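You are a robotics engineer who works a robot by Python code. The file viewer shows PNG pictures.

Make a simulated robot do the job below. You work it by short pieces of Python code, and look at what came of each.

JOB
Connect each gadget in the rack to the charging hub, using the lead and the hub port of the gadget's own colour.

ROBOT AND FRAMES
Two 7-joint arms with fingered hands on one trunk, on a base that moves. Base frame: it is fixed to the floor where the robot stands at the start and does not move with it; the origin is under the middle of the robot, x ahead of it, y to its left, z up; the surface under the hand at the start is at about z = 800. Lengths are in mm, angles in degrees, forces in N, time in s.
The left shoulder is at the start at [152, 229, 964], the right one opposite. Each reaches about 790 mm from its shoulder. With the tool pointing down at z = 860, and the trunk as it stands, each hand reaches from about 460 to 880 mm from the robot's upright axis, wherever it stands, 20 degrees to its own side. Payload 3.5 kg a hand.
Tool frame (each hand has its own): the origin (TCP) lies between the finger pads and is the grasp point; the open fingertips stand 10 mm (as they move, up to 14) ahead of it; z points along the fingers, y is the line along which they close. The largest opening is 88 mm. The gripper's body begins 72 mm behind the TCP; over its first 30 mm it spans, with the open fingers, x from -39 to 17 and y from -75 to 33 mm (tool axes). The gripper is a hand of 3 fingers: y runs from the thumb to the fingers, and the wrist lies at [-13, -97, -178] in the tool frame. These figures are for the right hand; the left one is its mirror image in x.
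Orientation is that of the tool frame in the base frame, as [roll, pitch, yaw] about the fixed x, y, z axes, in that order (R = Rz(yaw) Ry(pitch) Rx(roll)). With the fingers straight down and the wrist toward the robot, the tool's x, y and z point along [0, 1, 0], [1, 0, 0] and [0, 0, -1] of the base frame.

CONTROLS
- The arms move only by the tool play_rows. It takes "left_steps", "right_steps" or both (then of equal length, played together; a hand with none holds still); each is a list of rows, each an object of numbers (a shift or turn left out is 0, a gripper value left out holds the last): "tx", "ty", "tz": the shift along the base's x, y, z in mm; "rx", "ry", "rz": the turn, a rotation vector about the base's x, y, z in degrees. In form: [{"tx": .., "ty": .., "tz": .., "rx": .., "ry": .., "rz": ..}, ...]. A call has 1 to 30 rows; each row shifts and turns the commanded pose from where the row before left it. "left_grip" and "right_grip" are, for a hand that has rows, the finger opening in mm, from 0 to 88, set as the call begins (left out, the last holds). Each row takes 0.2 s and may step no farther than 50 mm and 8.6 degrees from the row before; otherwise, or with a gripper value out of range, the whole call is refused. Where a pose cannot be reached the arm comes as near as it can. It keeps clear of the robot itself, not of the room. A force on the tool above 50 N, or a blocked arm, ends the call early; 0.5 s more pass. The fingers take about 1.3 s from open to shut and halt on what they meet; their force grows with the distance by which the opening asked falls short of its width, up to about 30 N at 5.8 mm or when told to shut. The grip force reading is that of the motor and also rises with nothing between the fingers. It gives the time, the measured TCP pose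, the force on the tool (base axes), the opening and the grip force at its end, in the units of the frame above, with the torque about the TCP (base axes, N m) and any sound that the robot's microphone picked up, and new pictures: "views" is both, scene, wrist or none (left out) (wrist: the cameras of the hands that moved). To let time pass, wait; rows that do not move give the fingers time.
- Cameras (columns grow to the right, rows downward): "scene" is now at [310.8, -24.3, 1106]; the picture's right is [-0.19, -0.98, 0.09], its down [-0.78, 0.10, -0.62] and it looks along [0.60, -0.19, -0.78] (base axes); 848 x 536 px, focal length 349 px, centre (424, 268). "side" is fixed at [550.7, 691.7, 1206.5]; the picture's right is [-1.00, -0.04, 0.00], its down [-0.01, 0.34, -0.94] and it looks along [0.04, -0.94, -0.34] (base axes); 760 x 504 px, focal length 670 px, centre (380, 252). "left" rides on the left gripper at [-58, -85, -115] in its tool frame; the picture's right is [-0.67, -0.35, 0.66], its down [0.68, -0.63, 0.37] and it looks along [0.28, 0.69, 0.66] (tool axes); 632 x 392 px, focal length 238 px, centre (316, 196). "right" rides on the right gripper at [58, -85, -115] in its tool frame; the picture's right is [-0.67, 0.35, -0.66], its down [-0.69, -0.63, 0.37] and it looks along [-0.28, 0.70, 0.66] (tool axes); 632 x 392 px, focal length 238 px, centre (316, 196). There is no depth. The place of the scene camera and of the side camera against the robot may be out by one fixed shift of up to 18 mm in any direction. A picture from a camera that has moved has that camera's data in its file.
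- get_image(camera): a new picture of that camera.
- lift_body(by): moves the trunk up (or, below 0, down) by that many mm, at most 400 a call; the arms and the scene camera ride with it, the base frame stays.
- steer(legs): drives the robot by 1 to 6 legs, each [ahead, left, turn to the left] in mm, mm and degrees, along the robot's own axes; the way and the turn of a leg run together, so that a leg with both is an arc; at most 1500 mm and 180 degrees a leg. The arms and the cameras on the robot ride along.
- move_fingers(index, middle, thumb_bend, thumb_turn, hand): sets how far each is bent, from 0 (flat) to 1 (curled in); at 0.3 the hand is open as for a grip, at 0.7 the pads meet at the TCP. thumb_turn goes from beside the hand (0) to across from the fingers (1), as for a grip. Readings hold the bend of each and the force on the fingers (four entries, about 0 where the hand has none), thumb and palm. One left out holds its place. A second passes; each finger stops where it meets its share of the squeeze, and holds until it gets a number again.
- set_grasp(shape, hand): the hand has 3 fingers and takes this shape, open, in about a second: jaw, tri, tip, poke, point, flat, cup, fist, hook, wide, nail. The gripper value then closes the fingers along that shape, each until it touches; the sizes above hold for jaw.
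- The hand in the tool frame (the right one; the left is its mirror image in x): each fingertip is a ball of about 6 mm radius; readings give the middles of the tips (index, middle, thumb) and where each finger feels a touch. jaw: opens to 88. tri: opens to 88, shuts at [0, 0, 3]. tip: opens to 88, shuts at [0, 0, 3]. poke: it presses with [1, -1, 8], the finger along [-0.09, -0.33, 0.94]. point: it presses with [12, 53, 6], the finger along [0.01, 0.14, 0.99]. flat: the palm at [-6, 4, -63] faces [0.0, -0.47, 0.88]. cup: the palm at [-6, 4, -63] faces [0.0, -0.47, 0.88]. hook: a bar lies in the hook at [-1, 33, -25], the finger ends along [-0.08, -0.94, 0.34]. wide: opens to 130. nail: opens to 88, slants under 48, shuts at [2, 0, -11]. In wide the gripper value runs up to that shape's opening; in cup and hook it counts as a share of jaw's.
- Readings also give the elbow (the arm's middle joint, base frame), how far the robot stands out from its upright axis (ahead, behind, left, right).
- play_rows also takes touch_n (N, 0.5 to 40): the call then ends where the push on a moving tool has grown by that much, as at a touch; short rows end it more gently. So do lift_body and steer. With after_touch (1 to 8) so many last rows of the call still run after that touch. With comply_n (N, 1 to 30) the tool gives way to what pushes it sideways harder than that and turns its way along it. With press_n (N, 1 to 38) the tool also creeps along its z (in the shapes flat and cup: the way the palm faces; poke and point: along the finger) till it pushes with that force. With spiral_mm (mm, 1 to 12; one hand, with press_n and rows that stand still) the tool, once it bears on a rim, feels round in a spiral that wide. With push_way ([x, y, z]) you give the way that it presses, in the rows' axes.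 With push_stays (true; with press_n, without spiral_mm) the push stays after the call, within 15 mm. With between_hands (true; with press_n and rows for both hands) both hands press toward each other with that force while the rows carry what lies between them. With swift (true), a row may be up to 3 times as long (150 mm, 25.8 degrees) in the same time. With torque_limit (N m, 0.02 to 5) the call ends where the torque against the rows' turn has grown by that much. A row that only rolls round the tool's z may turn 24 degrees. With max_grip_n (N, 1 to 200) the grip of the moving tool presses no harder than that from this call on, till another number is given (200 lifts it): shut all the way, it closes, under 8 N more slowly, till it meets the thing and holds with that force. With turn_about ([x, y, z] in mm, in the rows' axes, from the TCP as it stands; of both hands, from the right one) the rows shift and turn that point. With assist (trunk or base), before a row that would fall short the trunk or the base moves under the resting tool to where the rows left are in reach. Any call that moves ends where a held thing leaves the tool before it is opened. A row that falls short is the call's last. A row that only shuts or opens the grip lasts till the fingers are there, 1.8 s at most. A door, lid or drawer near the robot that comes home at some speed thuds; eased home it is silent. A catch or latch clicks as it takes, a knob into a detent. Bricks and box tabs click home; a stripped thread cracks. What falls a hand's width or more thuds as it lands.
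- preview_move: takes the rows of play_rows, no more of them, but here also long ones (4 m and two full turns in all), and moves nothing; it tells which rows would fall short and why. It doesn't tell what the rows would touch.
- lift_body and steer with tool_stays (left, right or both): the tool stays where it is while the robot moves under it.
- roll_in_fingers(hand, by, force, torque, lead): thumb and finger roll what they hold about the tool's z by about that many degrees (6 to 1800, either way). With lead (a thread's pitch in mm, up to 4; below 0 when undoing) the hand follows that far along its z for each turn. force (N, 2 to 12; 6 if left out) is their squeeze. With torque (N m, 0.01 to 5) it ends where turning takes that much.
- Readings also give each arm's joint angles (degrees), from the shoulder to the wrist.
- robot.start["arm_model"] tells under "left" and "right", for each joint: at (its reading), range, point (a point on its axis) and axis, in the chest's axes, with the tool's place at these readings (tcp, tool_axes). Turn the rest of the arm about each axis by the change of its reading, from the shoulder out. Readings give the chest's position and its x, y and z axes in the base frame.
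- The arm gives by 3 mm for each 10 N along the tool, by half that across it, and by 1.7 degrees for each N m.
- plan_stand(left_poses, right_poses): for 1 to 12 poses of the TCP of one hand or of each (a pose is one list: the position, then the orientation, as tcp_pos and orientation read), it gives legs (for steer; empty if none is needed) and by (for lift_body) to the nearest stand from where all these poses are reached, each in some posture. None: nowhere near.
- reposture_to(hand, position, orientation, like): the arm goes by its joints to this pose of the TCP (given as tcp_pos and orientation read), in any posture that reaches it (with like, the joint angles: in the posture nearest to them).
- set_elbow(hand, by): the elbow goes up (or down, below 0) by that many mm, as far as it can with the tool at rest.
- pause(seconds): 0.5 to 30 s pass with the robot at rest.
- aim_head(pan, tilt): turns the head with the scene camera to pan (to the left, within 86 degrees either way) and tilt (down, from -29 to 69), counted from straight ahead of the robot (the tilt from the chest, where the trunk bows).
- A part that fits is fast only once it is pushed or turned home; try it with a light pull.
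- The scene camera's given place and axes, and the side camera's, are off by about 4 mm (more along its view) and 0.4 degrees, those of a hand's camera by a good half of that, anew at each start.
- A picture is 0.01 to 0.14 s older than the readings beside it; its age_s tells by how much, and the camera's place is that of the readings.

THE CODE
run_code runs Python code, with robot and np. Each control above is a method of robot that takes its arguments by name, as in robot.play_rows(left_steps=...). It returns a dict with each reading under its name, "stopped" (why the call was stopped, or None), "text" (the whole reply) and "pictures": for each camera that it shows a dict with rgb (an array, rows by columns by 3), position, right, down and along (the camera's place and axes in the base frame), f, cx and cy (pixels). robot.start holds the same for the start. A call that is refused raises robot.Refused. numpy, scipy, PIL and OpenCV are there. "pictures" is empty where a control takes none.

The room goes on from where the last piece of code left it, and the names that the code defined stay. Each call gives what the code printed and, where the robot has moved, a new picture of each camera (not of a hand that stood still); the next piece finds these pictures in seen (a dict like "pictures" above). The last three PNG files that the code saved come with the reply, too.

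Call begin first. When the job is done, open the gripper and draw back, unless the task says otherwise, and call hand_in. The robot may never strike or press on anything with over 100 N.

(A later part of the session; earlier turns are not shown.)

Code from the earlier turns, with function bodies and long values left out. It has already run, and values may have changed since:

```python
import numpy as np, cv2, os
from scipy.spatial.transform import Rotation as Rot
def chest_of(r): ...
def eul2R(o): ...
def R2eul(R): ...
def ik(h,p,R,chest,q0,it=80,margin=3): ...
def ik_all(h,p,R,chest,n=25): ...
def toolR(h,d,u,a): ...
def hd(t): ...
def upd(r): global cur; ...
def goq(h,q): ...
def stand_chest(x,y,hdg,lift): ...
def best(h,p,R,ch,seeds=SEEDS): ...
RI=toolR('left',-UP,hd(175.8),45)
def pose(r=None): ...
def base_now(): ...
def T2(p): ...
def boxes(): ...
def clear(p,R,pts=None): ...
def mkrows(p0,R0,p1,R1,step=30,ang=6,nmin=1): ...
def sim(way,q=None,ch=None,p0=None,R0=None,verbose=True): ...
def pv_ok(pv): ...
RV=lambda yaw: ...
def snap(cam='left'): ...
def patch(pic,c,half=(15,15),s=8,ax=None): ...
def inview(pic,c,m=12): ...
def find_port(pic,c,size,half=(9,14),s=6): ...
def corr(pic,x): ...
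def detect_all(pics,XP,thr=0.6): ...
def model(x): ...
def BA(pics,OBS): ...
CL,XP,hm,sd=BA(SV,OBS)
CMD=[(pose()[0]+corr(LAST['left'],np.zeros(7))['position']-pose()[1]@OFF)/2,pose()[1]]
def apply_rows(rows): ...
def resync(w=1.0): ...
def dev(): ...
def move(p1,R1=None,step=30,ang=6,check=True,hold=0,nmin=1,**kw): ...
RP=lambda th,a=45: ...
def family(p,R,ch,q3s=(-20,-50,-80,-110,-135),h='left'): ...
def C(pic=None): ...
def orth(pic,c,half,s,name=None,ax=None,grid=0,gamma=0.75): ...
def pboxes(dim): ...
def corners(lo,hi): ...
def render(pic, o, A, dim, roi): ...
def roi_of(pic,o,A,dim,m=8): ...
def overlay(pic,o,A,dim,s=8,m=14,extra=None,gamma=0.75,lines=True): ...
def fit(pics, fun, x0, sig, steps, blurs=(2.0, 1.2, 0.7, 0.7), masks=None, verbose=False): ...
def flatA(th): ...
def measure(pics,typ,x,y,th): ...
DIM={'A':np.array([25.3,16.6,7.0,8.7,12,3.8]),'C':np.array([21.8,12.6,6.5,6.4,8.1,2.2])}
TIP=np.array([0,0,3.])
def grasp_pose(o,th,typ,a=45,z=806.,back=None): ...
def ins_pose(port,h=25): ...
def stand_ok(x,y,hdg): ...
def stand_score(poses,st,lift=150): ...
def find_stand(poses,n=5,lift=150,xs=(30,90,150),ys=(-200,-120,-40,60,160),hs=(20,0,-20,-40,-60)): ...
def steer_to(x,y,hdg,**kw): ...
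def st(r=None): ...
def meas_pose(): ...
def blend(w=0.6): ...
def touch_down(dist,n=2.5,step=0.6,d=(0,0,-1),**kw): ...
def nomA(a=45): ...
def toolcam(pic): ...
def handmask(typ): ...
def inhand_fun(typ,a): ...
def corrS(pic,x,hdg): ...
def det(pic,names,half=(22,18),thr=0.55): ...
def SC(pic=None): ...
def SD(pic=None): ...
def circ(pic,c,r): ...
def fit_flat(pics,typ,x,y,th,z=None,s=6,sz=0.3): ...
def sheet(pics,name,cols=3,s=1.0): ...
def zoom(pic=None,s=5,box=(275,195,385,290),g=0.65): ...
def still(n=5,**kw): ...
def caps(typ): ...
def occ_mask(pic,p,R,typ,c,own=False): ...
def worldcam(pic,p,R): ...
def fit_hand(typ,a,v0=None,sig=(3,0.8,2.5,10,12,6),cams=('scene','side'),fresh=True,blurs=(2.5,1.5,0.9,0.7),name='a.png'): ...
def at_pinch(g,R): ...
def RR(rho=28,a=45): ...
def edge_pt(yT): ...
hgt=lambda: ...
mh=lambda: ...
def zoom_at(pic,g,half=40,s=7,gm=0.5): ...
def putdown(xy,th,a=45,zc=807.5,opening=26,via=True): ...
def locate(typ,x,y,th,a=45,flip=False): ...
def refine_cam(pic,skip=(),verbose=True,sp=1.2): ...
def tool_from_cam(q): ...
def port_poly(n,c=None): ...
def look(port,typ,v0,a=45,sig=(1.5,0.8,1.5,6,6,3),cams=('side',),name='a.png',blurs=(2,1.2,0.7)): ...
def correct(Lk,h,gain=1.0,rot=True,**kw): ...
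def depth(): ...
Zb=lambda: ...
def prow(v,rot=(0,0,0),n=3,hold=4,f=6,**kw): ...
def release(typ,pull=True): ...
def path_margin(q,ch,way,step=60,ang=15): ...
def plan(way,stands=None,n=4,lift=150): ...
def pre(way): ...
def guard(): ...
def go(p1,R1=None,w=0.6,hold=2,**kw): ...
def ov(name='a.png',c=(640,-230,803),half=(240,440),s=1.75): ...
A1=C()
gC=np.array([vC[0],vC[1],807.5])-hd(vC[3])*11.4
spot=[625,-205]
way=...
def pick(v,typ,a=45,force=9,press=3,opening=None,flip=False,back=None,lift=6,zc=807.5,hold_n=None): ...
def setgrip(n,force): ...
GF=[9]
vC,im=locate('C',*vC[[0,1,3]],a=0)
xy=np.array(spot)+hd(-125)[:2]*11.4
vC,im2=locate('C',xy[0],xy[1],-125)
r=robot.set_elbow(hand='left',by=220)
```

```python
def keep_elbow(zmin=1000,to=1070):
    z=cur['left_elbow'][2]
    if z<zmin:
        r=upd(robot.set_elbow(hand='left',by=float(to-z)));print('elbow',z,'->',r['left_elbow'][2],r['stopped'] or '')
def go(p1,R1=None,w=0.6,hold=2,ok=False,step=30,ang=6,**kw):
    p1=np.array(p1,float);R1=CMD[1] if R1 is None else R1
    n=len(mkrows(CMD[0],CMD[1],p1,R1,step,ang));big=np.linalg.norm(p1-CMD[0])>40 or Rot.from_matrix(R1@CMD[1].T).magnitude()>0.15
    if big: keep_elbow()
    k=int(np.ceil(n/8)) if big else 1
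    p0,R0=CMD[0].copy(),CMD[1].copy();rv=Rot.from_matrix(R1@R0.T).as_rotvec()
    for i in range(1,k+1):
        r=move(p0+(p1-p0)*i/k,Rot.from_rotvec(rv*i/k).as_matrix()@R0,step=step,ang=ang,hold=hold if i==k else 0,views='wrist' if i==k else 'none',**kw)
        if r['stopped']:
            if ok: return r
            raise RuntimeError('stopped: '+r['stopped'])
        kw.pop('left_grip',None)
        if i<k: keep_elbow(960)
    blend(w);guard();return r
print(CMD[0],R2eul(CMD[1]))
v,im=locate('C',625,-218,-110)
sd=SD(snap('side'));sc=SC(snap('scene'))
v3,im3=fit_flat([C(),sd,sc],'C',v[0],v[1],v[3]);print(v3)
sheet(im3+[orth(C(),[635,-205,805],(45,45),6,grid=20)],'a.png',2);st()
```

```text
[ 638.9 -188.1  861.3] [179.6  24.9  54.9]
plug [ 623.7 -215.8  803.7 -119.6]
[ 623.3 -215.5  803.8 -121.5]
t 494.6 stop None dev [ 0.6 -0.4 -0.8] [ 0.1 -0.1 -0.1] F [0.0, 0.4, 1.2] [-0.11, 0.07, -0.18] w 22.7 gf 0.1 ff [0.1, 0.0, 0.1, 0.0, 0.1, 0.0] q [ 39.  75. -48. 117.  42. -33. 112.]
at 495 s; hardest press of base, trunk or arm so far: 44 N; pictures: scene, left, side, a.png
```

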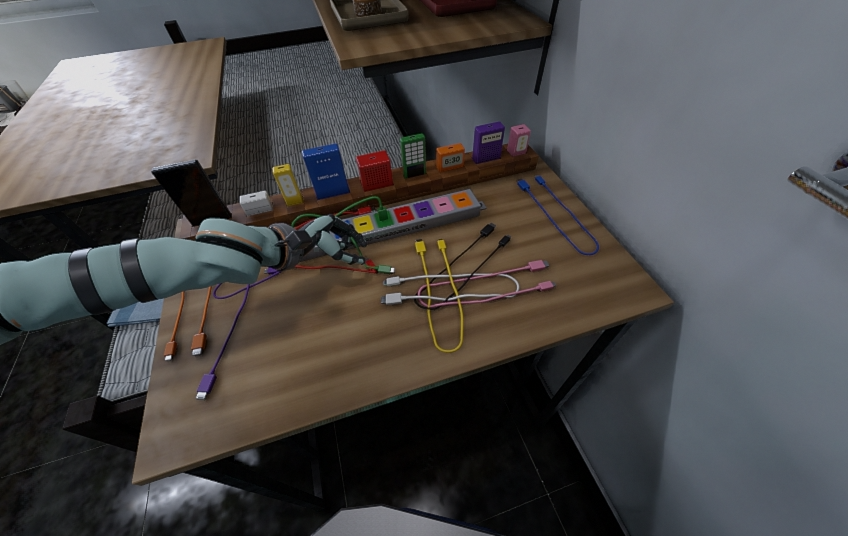

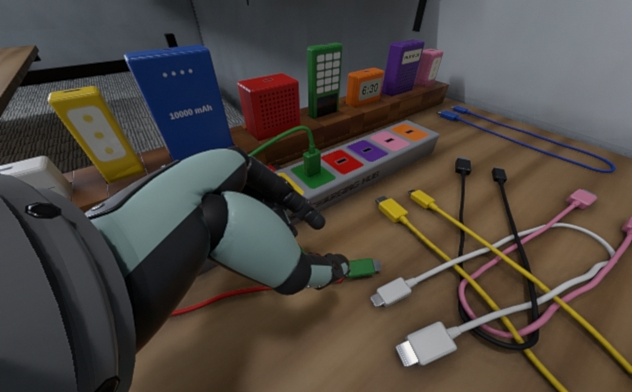

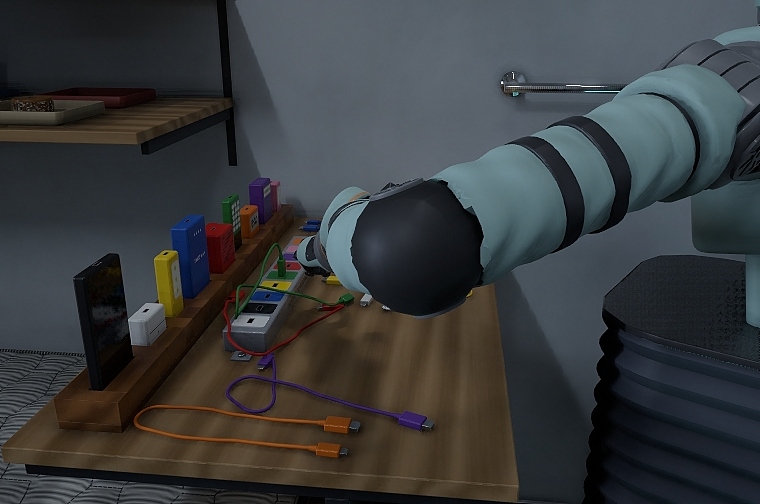

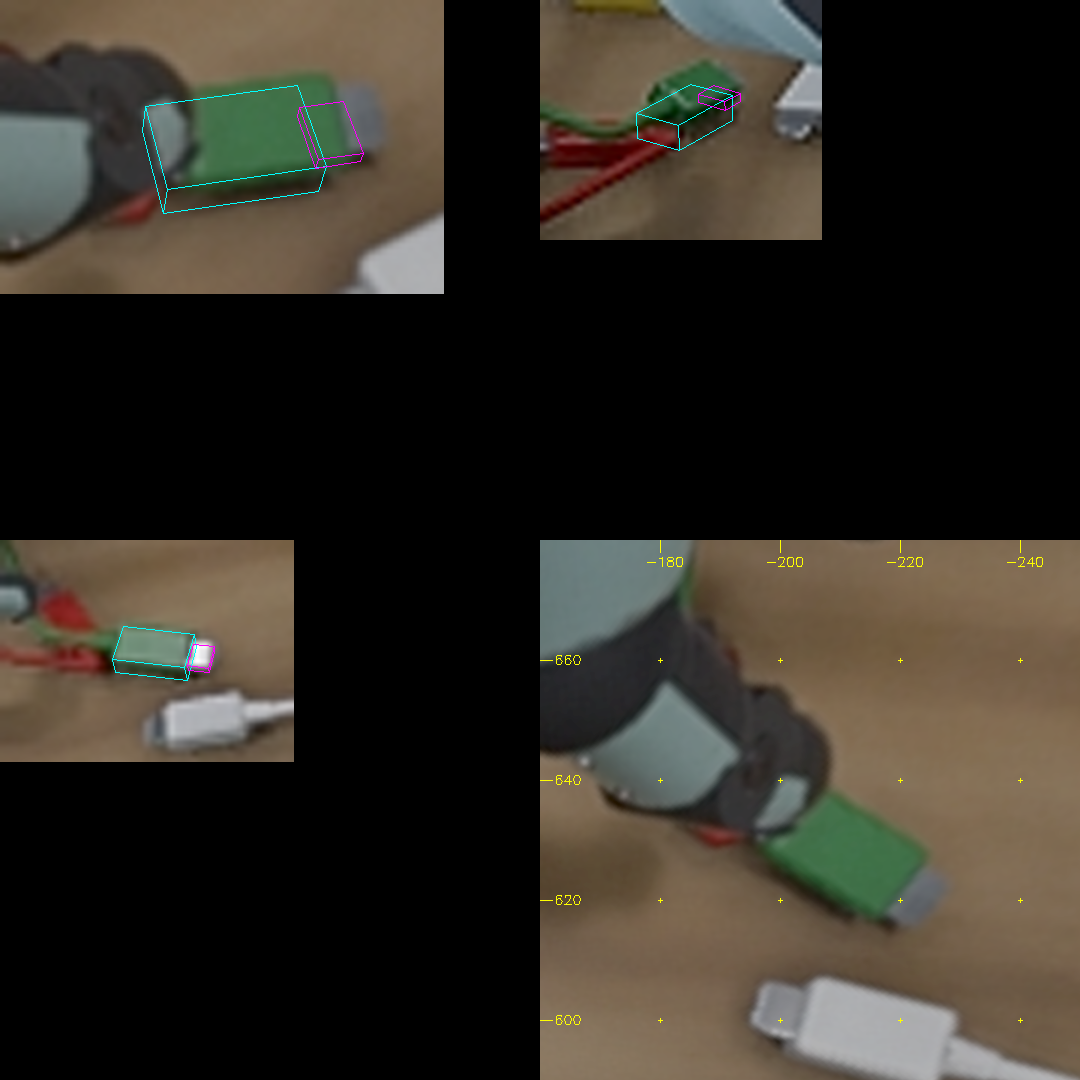

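```python
def A6(v): return flatA(v[3])@Rot.from_euler('yx',[v[4],v[5]],degrees=True).as_matrix()
def fit6(pics,typ,x0,sig=(4,4,4,12,15,20),s=6,own=True):
    n=len(pics)
    fun=lambda v,i:(v[:3]+(v[6+3*(i-1):9+3*(i-1)] if i else 0),A6(v),DIM[typ])
    x0=np.r_[x0,np.zeros(3*n-3)];c=fun(x0,0)[0]-A6(x0)[:,0]*10
    masks=[occ_mask(q,*CMD,typ,c,i==0 and own) for i,q in enumerate(pics)]
    v,sd=fit(pics,fun,x0,np.r_[sig,[0.6]*(3*n-3)],np.r_[.3,.3,.3,1,1.5,1.5,[.3]*(3*n-3)],blurs=(3,2,1.2,0.7),masks=masks)
    print('fit6',v[:6],'sd',sd[:6],'shifts',v[6:])
    return v[:6],[overlay(p,*fun(v,i),s=s) for i,p in enumerate(pics)]
print(cur['left_elbow'])
upd(robot.set_elbow(hand='left',by=90));print(cur['left_elbow'],cur['left_joint angles'])
go(CMD[0]+[0,0,20],RP(-115,35))
pics=[C(),SD(snap('side')),SC(snap('scene'))]
v6,im=fit6(pics,'C',[620,-217,810,-120,-10,0])
sheet(im+[zoom_at(pics[1],v6[:3],45,7,0.6)],'a.png',2)
```

```text
[531.9, 253.0, 1048.1]
[562.5, 222.8, 1134.8] [74.2, 82.7, -93.5, 118.4, 6.5, -26.0, 157.6]
fit6 [ 620.9 -217.4  808.6 -123.7   -9.7    2.5] sd [0.2 0.3 0.6 0.7 1.2 0.9] shifts [ 0.1  0.2 -0.4 -0.3  2.  -0.7]
at 497 s; hardest press of base, trunk or arm so far: 44 N; pictures: scene, left, side, a.png
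```

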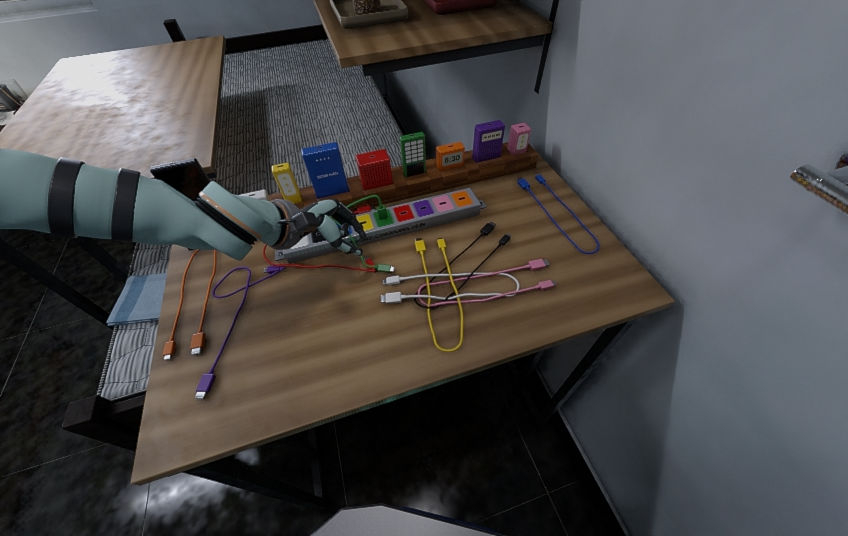

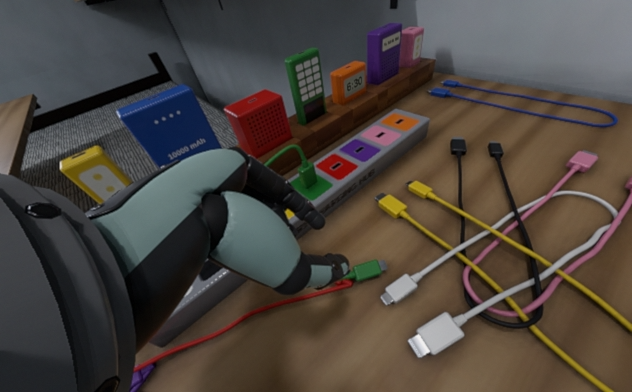

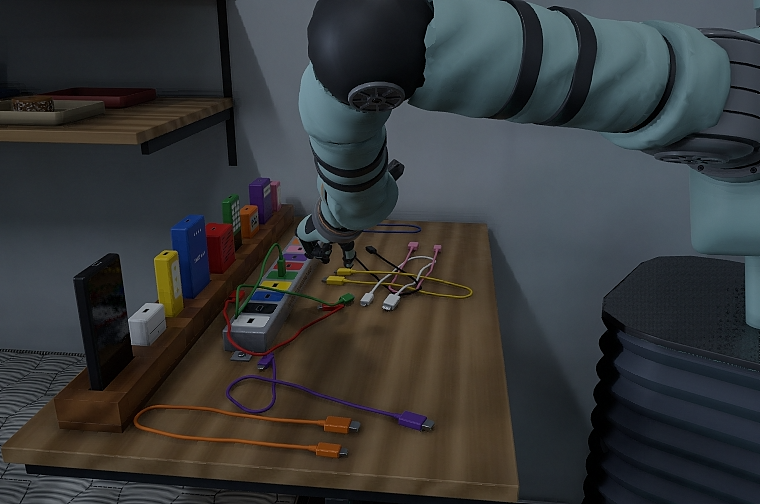

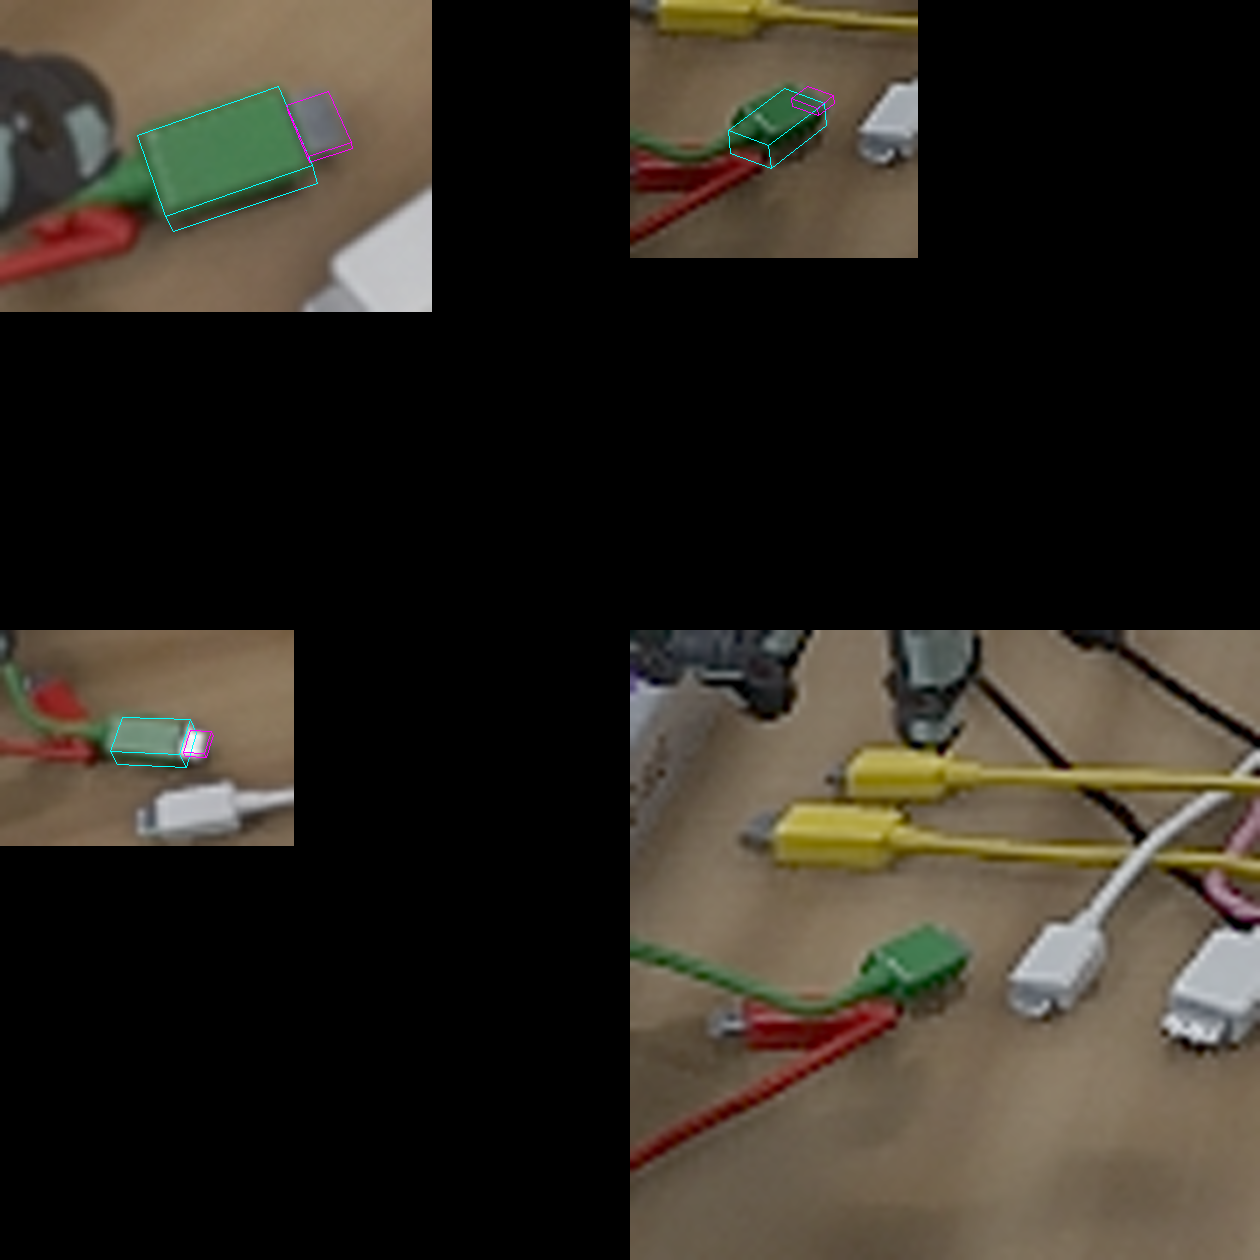

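```python
def colmask(pic,col):
    hsv=cv2.cvtColor(pic['rgb'].astype(np.uint8),cv2.COLOR_RGB2HSV);h,s_,v_=[hsv[...,i].astype(int) for i in range(3)]
    if col=='red': m=((h<7)|(h>172))&(s_>140)
    return m
def fit6(pics,typ,x0,sig=(4,4,4,12,15,20),s=6,own=True,mask=None):
    n=len(pics)
    fun=lambda v,i:(v[:3]+(v[6+3*(i-1):9+3*(i-1)] if i else 0),A6(v),DIM[typ])
    x0=np.r_[x0,np.zeros(3*n-3)];c=fun(x0,0)[0]-A6(x0)[:,0]*10
    masks=[occ_mask(q,*CMD,typ,c,i==0 and own) for i,q in enumerate(pics)]
    if mask: masks=[m*(1-colmask(q,mask).astype(np.uint8)) for m,q in zip(masks,pics)]
    v,sd=fit(pics,fun,x0,np.r_[sig,[0.6]*(3*n-3)],np.r_[.3,.3,.3,1,1.5,1.5,[.3]*(3*n-3)],blurs=(2,1.2,0.7),masks=masks)
    print('fit6',v[:6],'sd',sd[:6],'shifts',v[6:])
    return v[:6],[overlay(p,*fun(v,i),s=s) for i,p in enumerate(pics)]
v6,im=fit6(pics,'C',[620,-217,810,-120,0,0],mask='red')
A=A6(v6);g=v6[:3]-A[:,0]*11.4;print(g)
R=RP(v6[3],45)
print(sim([at_pinch(g+[0,0,22],R),at_pinch(g,R)]))
sheet(im,'a.png',3)
```

```text
fit6 [ 621.1 -216.9  808.7 -122.    -3.9    4.5] sd [0.2 0.2 0.5 0.6 1.1 0.8] shifts [-0.1 -0.  -0.4 -0.3  2.3 -0.8]
[ 627.2 -207.3  807.9]
   [ 628.3 -205.5  832. ] q [ 72.  75. -92. 107.   4. -11. 145.] err 0.1 elb [ 573.  195. 1109.] (22.3, 'hub', 'h8')
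   [ 628.3 -205.5  810. ] q [ 67.  73. -89. 105.   1. -10. 145.] err 0.1 elb [ 572.  193. 1088.] (9.5, 'table', 'h12')
(array([ 67.2,  72.6, -88.8, 104.7,   0.8, -10.3, 145.2]), np.float64(0.060867624434574), (9.5, 'table', 'h12'))
at 497 s; hardest press of base, trunk or arm so far: 44 N; pictures: a.png
```

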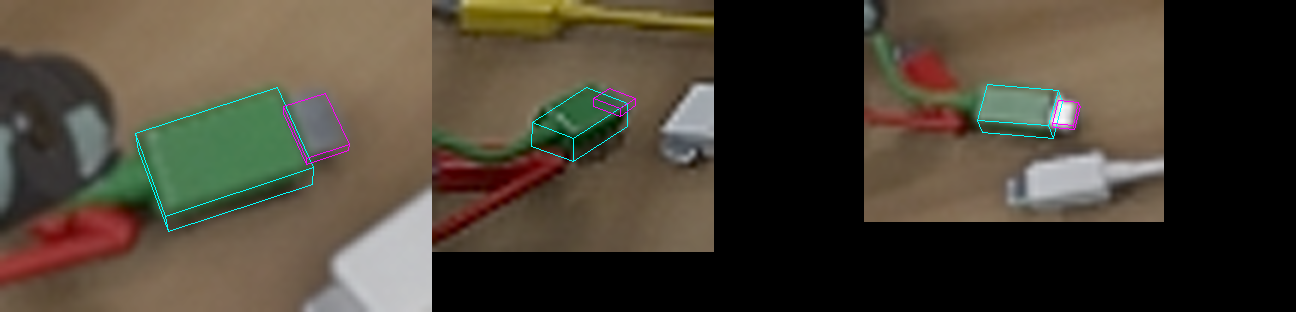

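```python
upd(robot.set_elbow(hand='left',by=-50))
g[2]=808.2
go(*at_pinch(g+[0,0,22],R),left_grip=20,max_grip_n=200);st()
go(*at_pinch(g+[0,0,7],R),step=6,w=0.4)
go(*at_pinch(g+[0,0,3],R),step=2,w=0.3)
r=touch_down(3,n=1.5,step=0.5);st();print((meas_pose()[0]+R@TIP))
z1=Zb()
still(8,left_grip=0,max_grip_n=8);still(3);st()
z2=Zb()
sheet([z1,z2,zoom_at(SD(snap('side')),g,35,7,0.6),zoom_at(SC(snap('scene')),g,35,7,0.6)],'a.png',2)
```

```text
t 498.8 stop None dev [-0.4  0.7  0.7] [ 0.1  0.  -0. ] F [-0.2, -0.4, 0.2] [0.19, -0.44, -0.21] w 19.6 gf 0.0 ff [0.1, 0.0, 0.0, 0.0, 0.0, 0.0] q [ 62.  75. -78. 109.  35. -13. 112.] 
t 502.9 stop stopped in row 6 (left hand): the force on the tool changed by as much as was asked; the commanded pose now lies on the row's line, as far along as the tool got dev [1.5 0.8 0.1] [0.  0.1 0. ] F [0.4, 0.3, 0.4]  w 19.6 gf 0.1 ff [0.0, 0.0, 0.0, 0.1, 0.0, 0.0] q [ 58.  72. -77. 105.  32. -12. 111.] 
[ 628.4 -206.4  808.3]
t 505.9 stop None dev [1.5 0.8 0.1] [0.  0.1 0. ] F [-1.3, 0.2, 0.2] [-0.28, -0.46, -0.07] w 10.1 gf 8.2 ff [6.1, 0.0, 0.0, 0.0, 6.1, 0.0] q [ 58.  72. -77. 105.  32. -12. 111.]
at 506 s; hardest press of base, trunk or arm so far: 44 N; pictures: scene, left, side, a.png
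```

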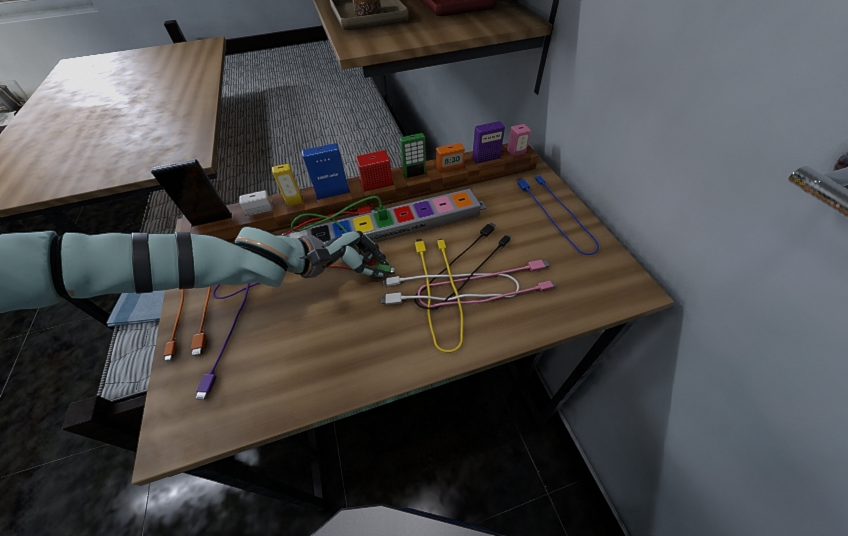

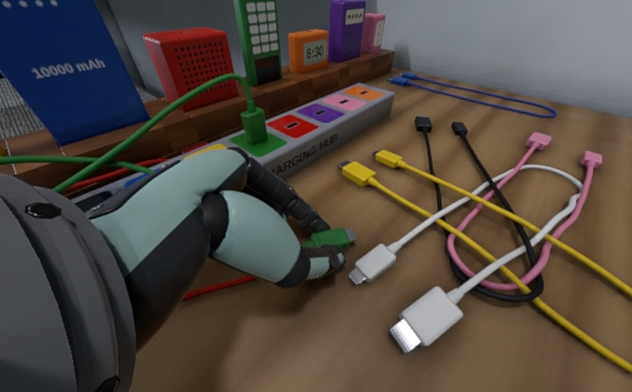

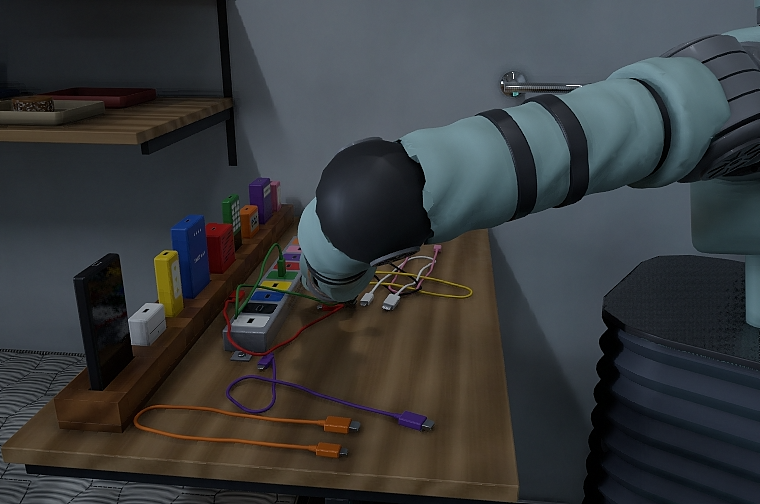

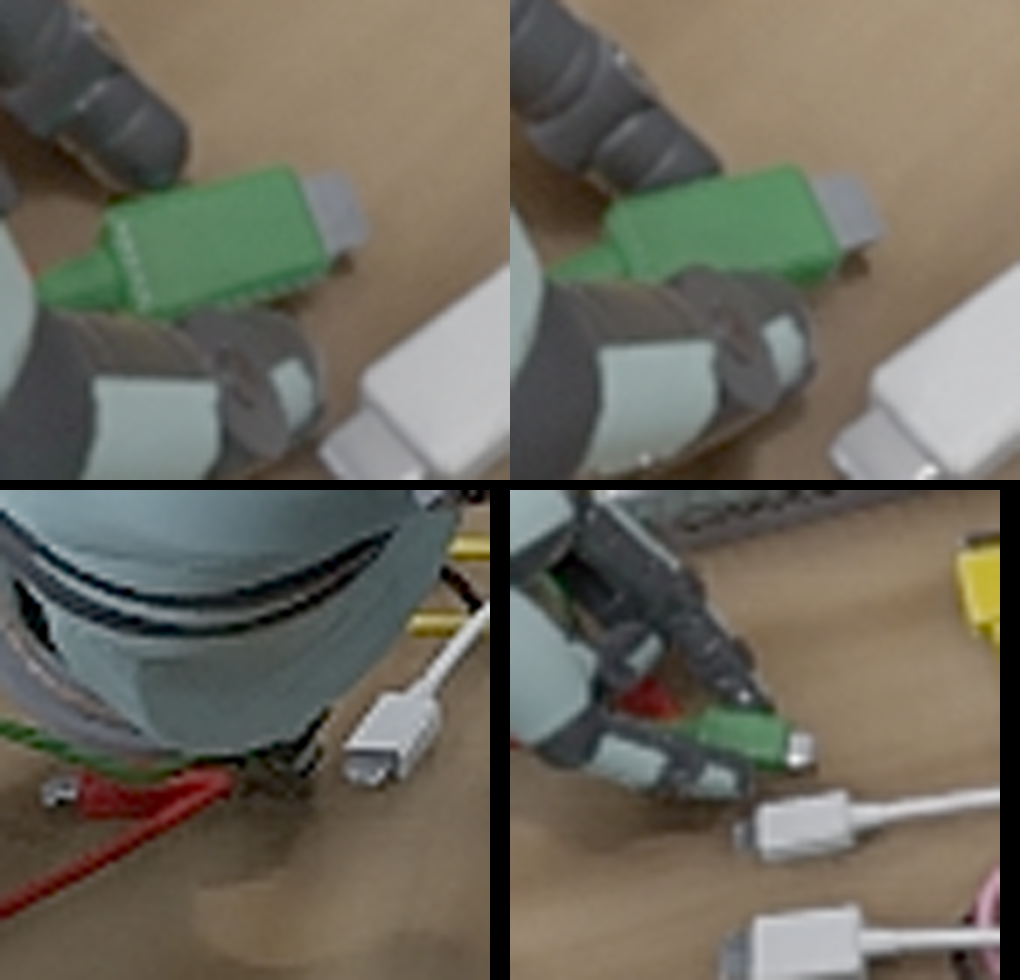

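```python
blend(0.7)
go(CMD[0]+[0,0,8],step=2);st()
go(CMD[0]+[0,0,60],step=8);st()
upd(robot.set_elbow(hand='left',by=60));st();print(cur['left_elbow'])
H=fit_hand('C',45,v0=[0,0,1,0,0,0])
port='ggreen'
way=[at_pinch([690,-260,960],RP(-100,45)),at_pinch([760,-320,975],RI),at_pinch(XP[port]+[0,0,40],RI),at_pinch(XP[port]+[0,0,11],RI)]
sim(way);pre(way)
```

```text
t 507.2 stop None dev [ 0.   0.2 -1.2] [0.  0.1 0. ] F [0.1, -0.4, -0.2] [0.29, 0.61, -0.22] w 10.1 gf 7.8 ff [6.0, 0.0, 0.1, 0.0, 6.1, 0.0] q [ 59.  73. -77. 106.  33. -12. 111.] 
t 509.3 stop None dev [ 0.3 -0.3  0.5] [0. 0. 0.] F [0.4, 0.7, -0.3] [-0.22, 0.07, -0.32] w 10.1 gf 7.8 ff [6.4, 0.0, 0.0, 0.0, 6.5, 0.1] q [ 71.  80. -83. 113.  43. -14. 109.] 
t 510.6 stop None dev [ 0.3 -0.3  0.2] [-0. -0. -0.] F [0.3, -0.2, -0.8]  w 9.2 gf 7.8 ff [6.3, 0.0, 0.0, 0.0, 6.4, 0.1] q [  91.   79. -109.  112.  -12.  -11.  170.] 
[575.9, 184.4, 1169.2]
in hand d,w,u,roll,pitch,yaw [ 1.7 -0.9  0.6  0.6 -2.8 -0.7] sd [0.2 0.3 0.4 1.4 1.1 0.9] shift [-0.7  1.   0.1] tip [-14.5  -1.2  15.4]
   [ 690.4 -257.9  962.1] q [ 116.   69. -123.  109.   29.  -30.  169.] err 0.0 elb [ 571.  124. 1240.] (67.7, 'hub', 'h12')
   [ 757.9 -319.8  977.1] q [ 130.   40. -144.   85.   24.  -14.   77.] err 0.1 elb [ 530.  -19. 1285.] (67.7, 'hub', 'h12')
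   [ 822.5 -344.1  964.8] q [ 119.   34. -144.   60.  -16.    3.  109.] err 0.7 elb [ 542.  -49. 1230.] (41.8, 'green', 'h12')
   [ 822.5 -344.1  935.8] q [ 116.   33. -143.   59.  -16.   -0.  109.] err 0.7 elb [ 546.  -53. 1212.] (13.0, 'green', 'h12')
preview: every row is in reach
at 511 s; hardest press of base, trunk or arm so far: 44 N; pictures: scene, left, side, a.png
```

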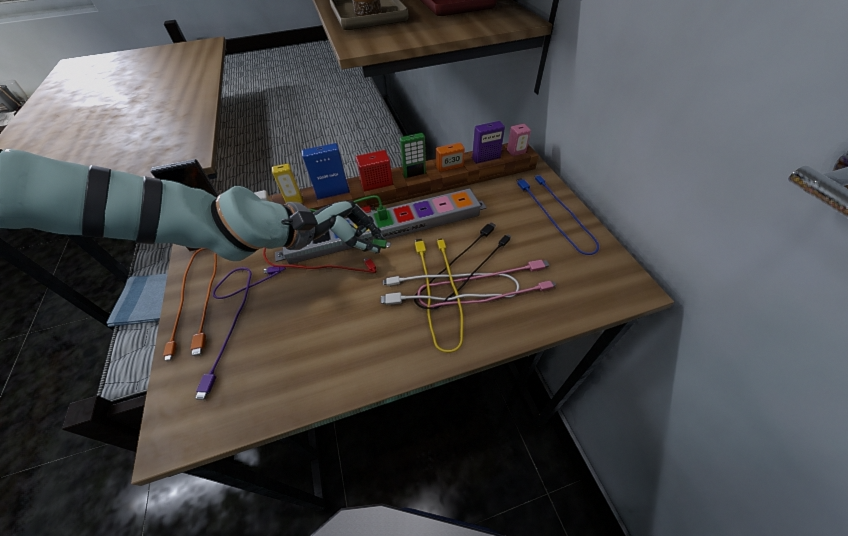

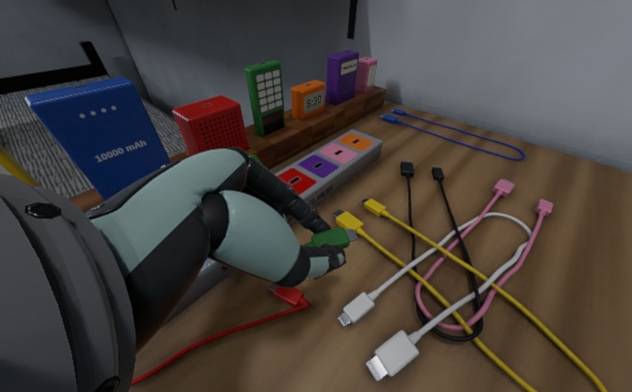

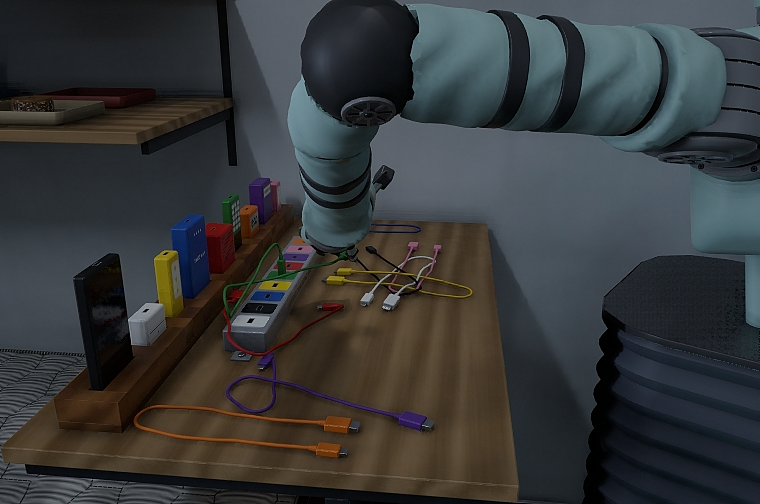

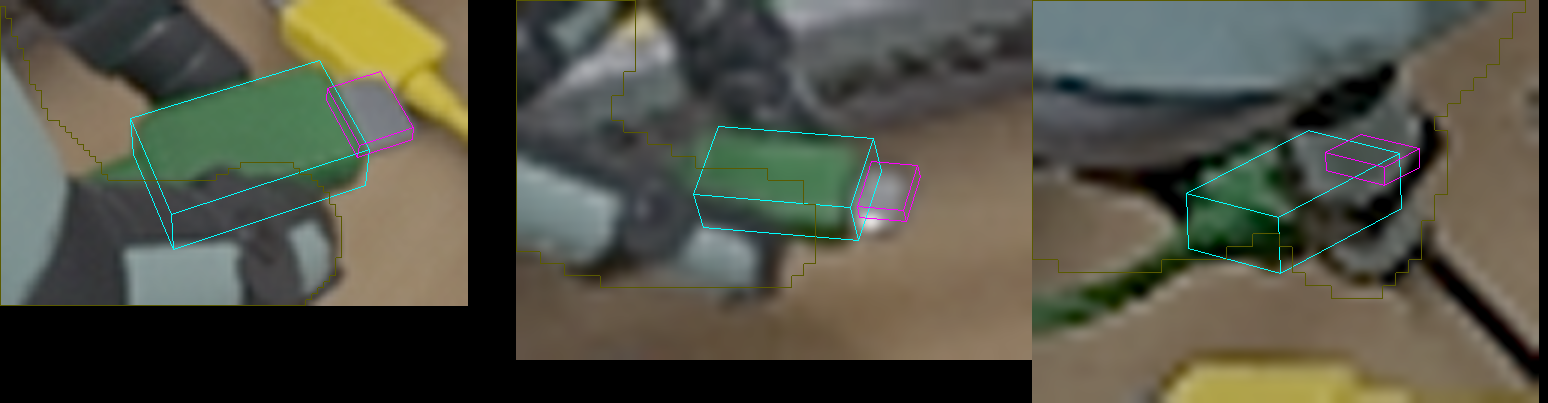

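```python
def fam(p,R,ch=None):
    for mg,q,pts in family(p,R,ch or chest_of(cur),q3s=(-20,-40,-60,-80,-100,-120)):
        if q[5]<0: print(round(mg),q.round(),'elb',pts[3].round(),clear(p,R,pts))
for w_ in way: print(w_[0]);fam(*w_)
```

```text
[ 690.4 -257.9  962.1]
36 [ 45.  47. -20. 108.  61. -77. 106.] elb [542. 143. 963.] (99.2, 'blue', 'h8')
36 [ 55.  62. -40. 108.  60. -63. 117.] elb [ 569.  172. 1038.] (99.2, 'blue', 'h8')
35 [ 69.  70. -60. 109.  56. -52. 127.] elb [ 579.  175. 1099.] (99.2, 'blue', 'h8')
35 [ 84.  73. -80. 109.  51. -44. 136.] elb [ 582.  168. 1148.] (99.2, 'blue', 'h8')
24 [  99.   73. -100.  109.   43.  -37.  148.] elb [ 580.  153. 1191.] (99.2, 'blue', 'h8')
7 [ 113.   70. -120.  109.   31.  -31.  165.] elb [ 572.  129. 1233.] (99.2, 'blue', 'h8')
[ 757.9 -319.8  977.1]
52 [ 62.  29. -20.  84.  53. -80. -17.] elb [547.  21. 982.] (82.8, 'green', 'h12')
59 [ 69.  43. -40.  85.  59. -69.  -7.] elb [ 577.   53. 1037.] (82.8, 'green', 'h12')
59 [ 80.  51. -60.  85.  62. -58.   2.] elb [ 590.   66. 1095.] (82.8, 'green', 'h12')
58 [ 92.  55. -80.  86.  63. -47.  10.] elb [ 591.   65. 1148.] (82.8, 'green', 'h12')
47 [ 105.   55. -100.   86.   61.  -37.   19.] elb [ 583.   52. 1197.] (82.8, 'green', 'h12')
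27 [ 117.   51. -120.   85.   55.  -26.   33.] elb [ 566.   28. 1241.] (82.8, 'green', 'h12')
[ 822.5 -344.1  964.8]
49 [ 71.  26. -20.  60.  53. -65. -33.] elb [ 551.  -16. 1017.] (41.8, 'green', 'h12')
58 [ 76.  36. -40.  60.  62. -57. -26.] elb [ 571.    6. 1051.] (41.8, 'green', 'h12')
58 [ 83.  42. -60.  60.  70. -47. -19.] elb [ 581.   16. 1091.] (41.8, 'green', 'h12')
58 [ 92.  45. -80.  60.  76. -37. -15.] elb [ 583.   15. 1131.] (41.8, 'green', 'h12')
47 [ 102.   45. -100.   60.   83.  -27.  -11.] elb [ 578.    5. 1169.] (41.8, 'green', 'h12')
27 [ 111.   42. -120.   60.   92.  -16.  -10.] elb [ 566.  -15. 1202.] (41.8, 'green', 'h12')
[ 822.5 -344.1  935.8]
48 [ 68.  25. -20.  58.  51. -62. -35.] elb [ 545.  -15. 1003.] (13.0, 'green', 'h12')
57 [ 73.  34. -40.  59.  60. -53. -27.] elb [ 566.    6. 1037.] (13.0, 'green', 'h12')
57 [ 81.  40. -60.  59.  67. -44. -20.] elb [ 578.   15. 1076.] (13.0, 'green', 'h12')
57 [ 89.  43. -80.  59.  72. -34. -14.] elb [ 582.   13. 1115.] (13.0, 'green', 'h12')
47 [  99.   43. -100.   59.   77.  -24.   -8.] elb [ 579.    2. 1152.] (13.0, 'green', 'h12')
27 [ 108.   40. -120.   59.   83.  -14.   -3.] elb [ 568.  -19. 1184.] (13.0, 'green', 'h12')
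at 511 s; hardest press of base, trunk or arm so far: 44 N; pictures: none, as the robot has not moved
```

```python
upd(robot.set_elbow(hand='left',by=-95));st();print(cur['left_elbow'])
go(*way[0],step=15,ang=4);st()
go(*way[1],step=12,ang=4);st();print(cur['left_elbow'])
go(*way[2],step=12,ang=4);st();print(cur['left_elbow'])
Lk=look(port,'C',H['v'],sig=(1.5,0.8,1.5,8,12,4),cams=('side','scene'))
```

```text
t 512.2 stop None dev [ 0.9  1.  -1.3] [-0.2 -0.1 -0.1] F [0.5, -0.4, -0.3]  w 9.2 gf 7.6 ff [6.4, 0.1, 0.0, 0.0, 6.4, 0.0] q [ 52.  76. -58. 112.  65. -24.  85.] 
[551.8, 228.9, 1075.8]
t 514.3 stop None dev [ 1.7  0.8 -1.2] [-0.2 -0.2 -0.1] F [-0.3, -0.1, 0.0] [0.16, 0.07, 0.06] w 9.2 gf 7.4 ff [6.4, 0.0, 0.0, 0.0, 6.2, 0.0] q [ 60.  66. -48. 109.  58. -57. 121.] 
t 522.3 stop None dev [-0.3  1.1 -0.4] [ 0.   0.1 -0.1] F [-0.9, -0.1, 0.4] [0.36, 0.0, -0.18] w 9.3 gf 7.6 ff [6.4, 0.0, 0.1, 0.1, 6.4, 0.1] q [ 89.  55. -75.  87.  63. -50.   8.] 
[590.7, 69.4, 1140.4]
t 524.0 stop None dev [ 0.4 -1.4  0.1] [-0.1  0.  -0.1] F [-0.3, 0.2, -0.1] [0.09, -0.34, -0.64] w 9.3 gf 8.5 ff [6.2, 0.1, 0.1, 0.0, 6.2, 0.1] q [ 90.  46. -76.  62.  74. -39. -14.] 
[583.4, 21.2, 1127.6]
cam fix [ 0.7 -0.5  0. ] 6 rms 0.05
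hand [ 2.6 -0.8  1.   0.4 -3.  -1. ] shift [-0.1  0.3 -0.3] | tip-port (x,y,z) [-1.01, -0.15, 20.25] tilt [ 1.1  3.  -0.6] tool-cmd [ 0.6 -0.5  0.1]
at 524 s; hardest press of base, trunk or arm so far: 44 N; pictures: scene, left, side, a.png
```

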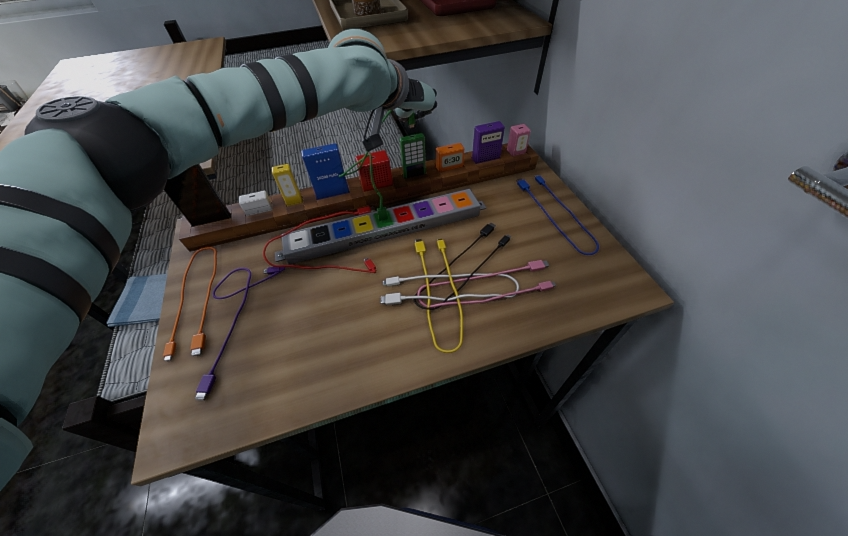

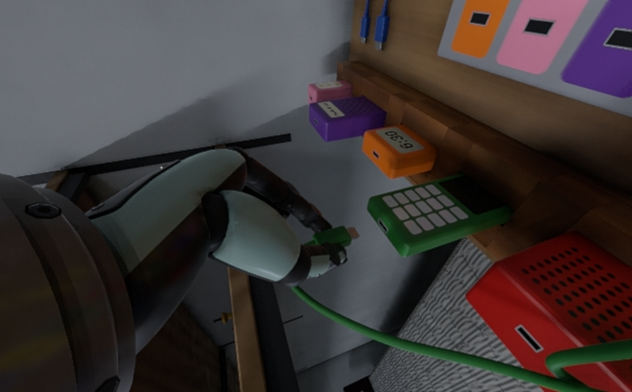

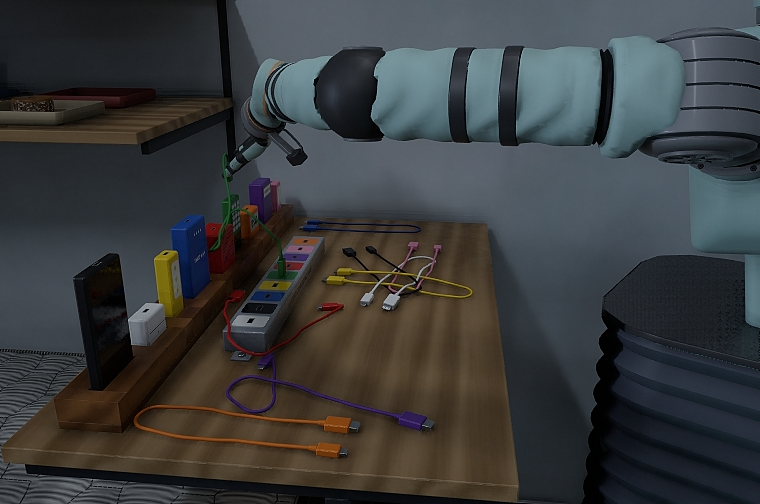

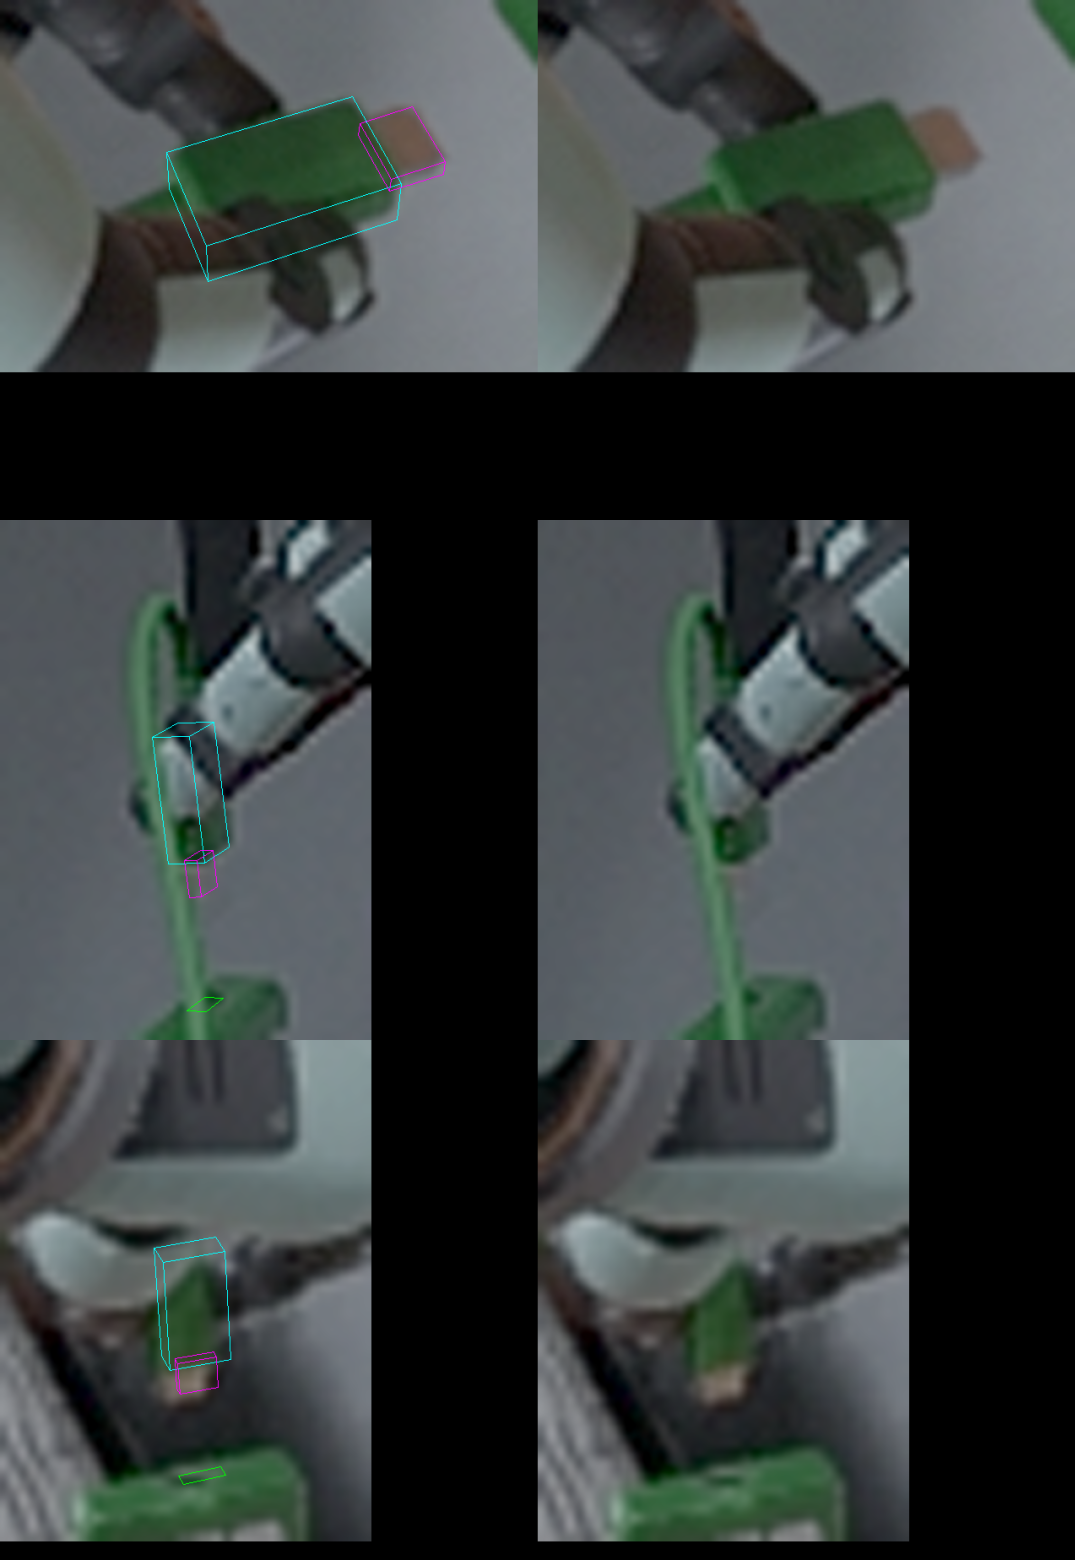

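```python
Lk=look(port,'C',Lk['v'],name=None)
correct(Lk,6)
Lk=look(port,'C',Lk['v'],name=None)
correct(Lk,2)
Lk=look(port,'C',Lk['v']);st()
```

```text
cam fix [ 0.8 -0.3 -0.2] 6 rms 0.07
hand [ 3.2  0.1 -0.3  4.2 -3.3 -1. ] shift [-0.1 -0.   0.1] | tip-port (x,y,z) [0.17, -0.88, 19.61] tilt [ 1.   3.2 -4.4] tool-cmd [ 0.6 -0.3 -0.1]
cam fix [ 1.7  0.5 -0.3] 4 rms 0.05
hand [ 3.8  0.8 -1.2  7.3 -4.2 -1.2] shift [ 0.  0. -0.] | tip-port (x,y,z) [2.28, 0.91, 5.15] tilt [ 0.6  0.7 -3.4] tool-cmd [ 2.1  1.  -0.4]
cam fix [ 1.5  1.  -0.4] 4 rms 0.1
hand [ 3.8  1.3 -1.7 16.3  0.1  0.8] shift [-0.1 -0.  -0.1] | tip-port (x,y,z) [1.64, -0.26, 2.73] tilt [-1.7 -4.3 -8.8] tool-cmd [1.9 1.6 0.2]
t 527.3 stop None dev [ 2.6  2.3 -0.6] [ 0.2 -0.1 -0.1] F [0.1, 0.2, -0.1] [0.49, 0.08, -0.23] w 9.3 gf 8.0 ff [6.3, 0.1, 0.0, 0.1, 6.3, 0.1] q [ 87.  44. -74.  67.  52. -45.   9.]
at 527 s; hardest press of base, trunk or arm so far: 44 N; pictures: scene, left, side, a.png
```

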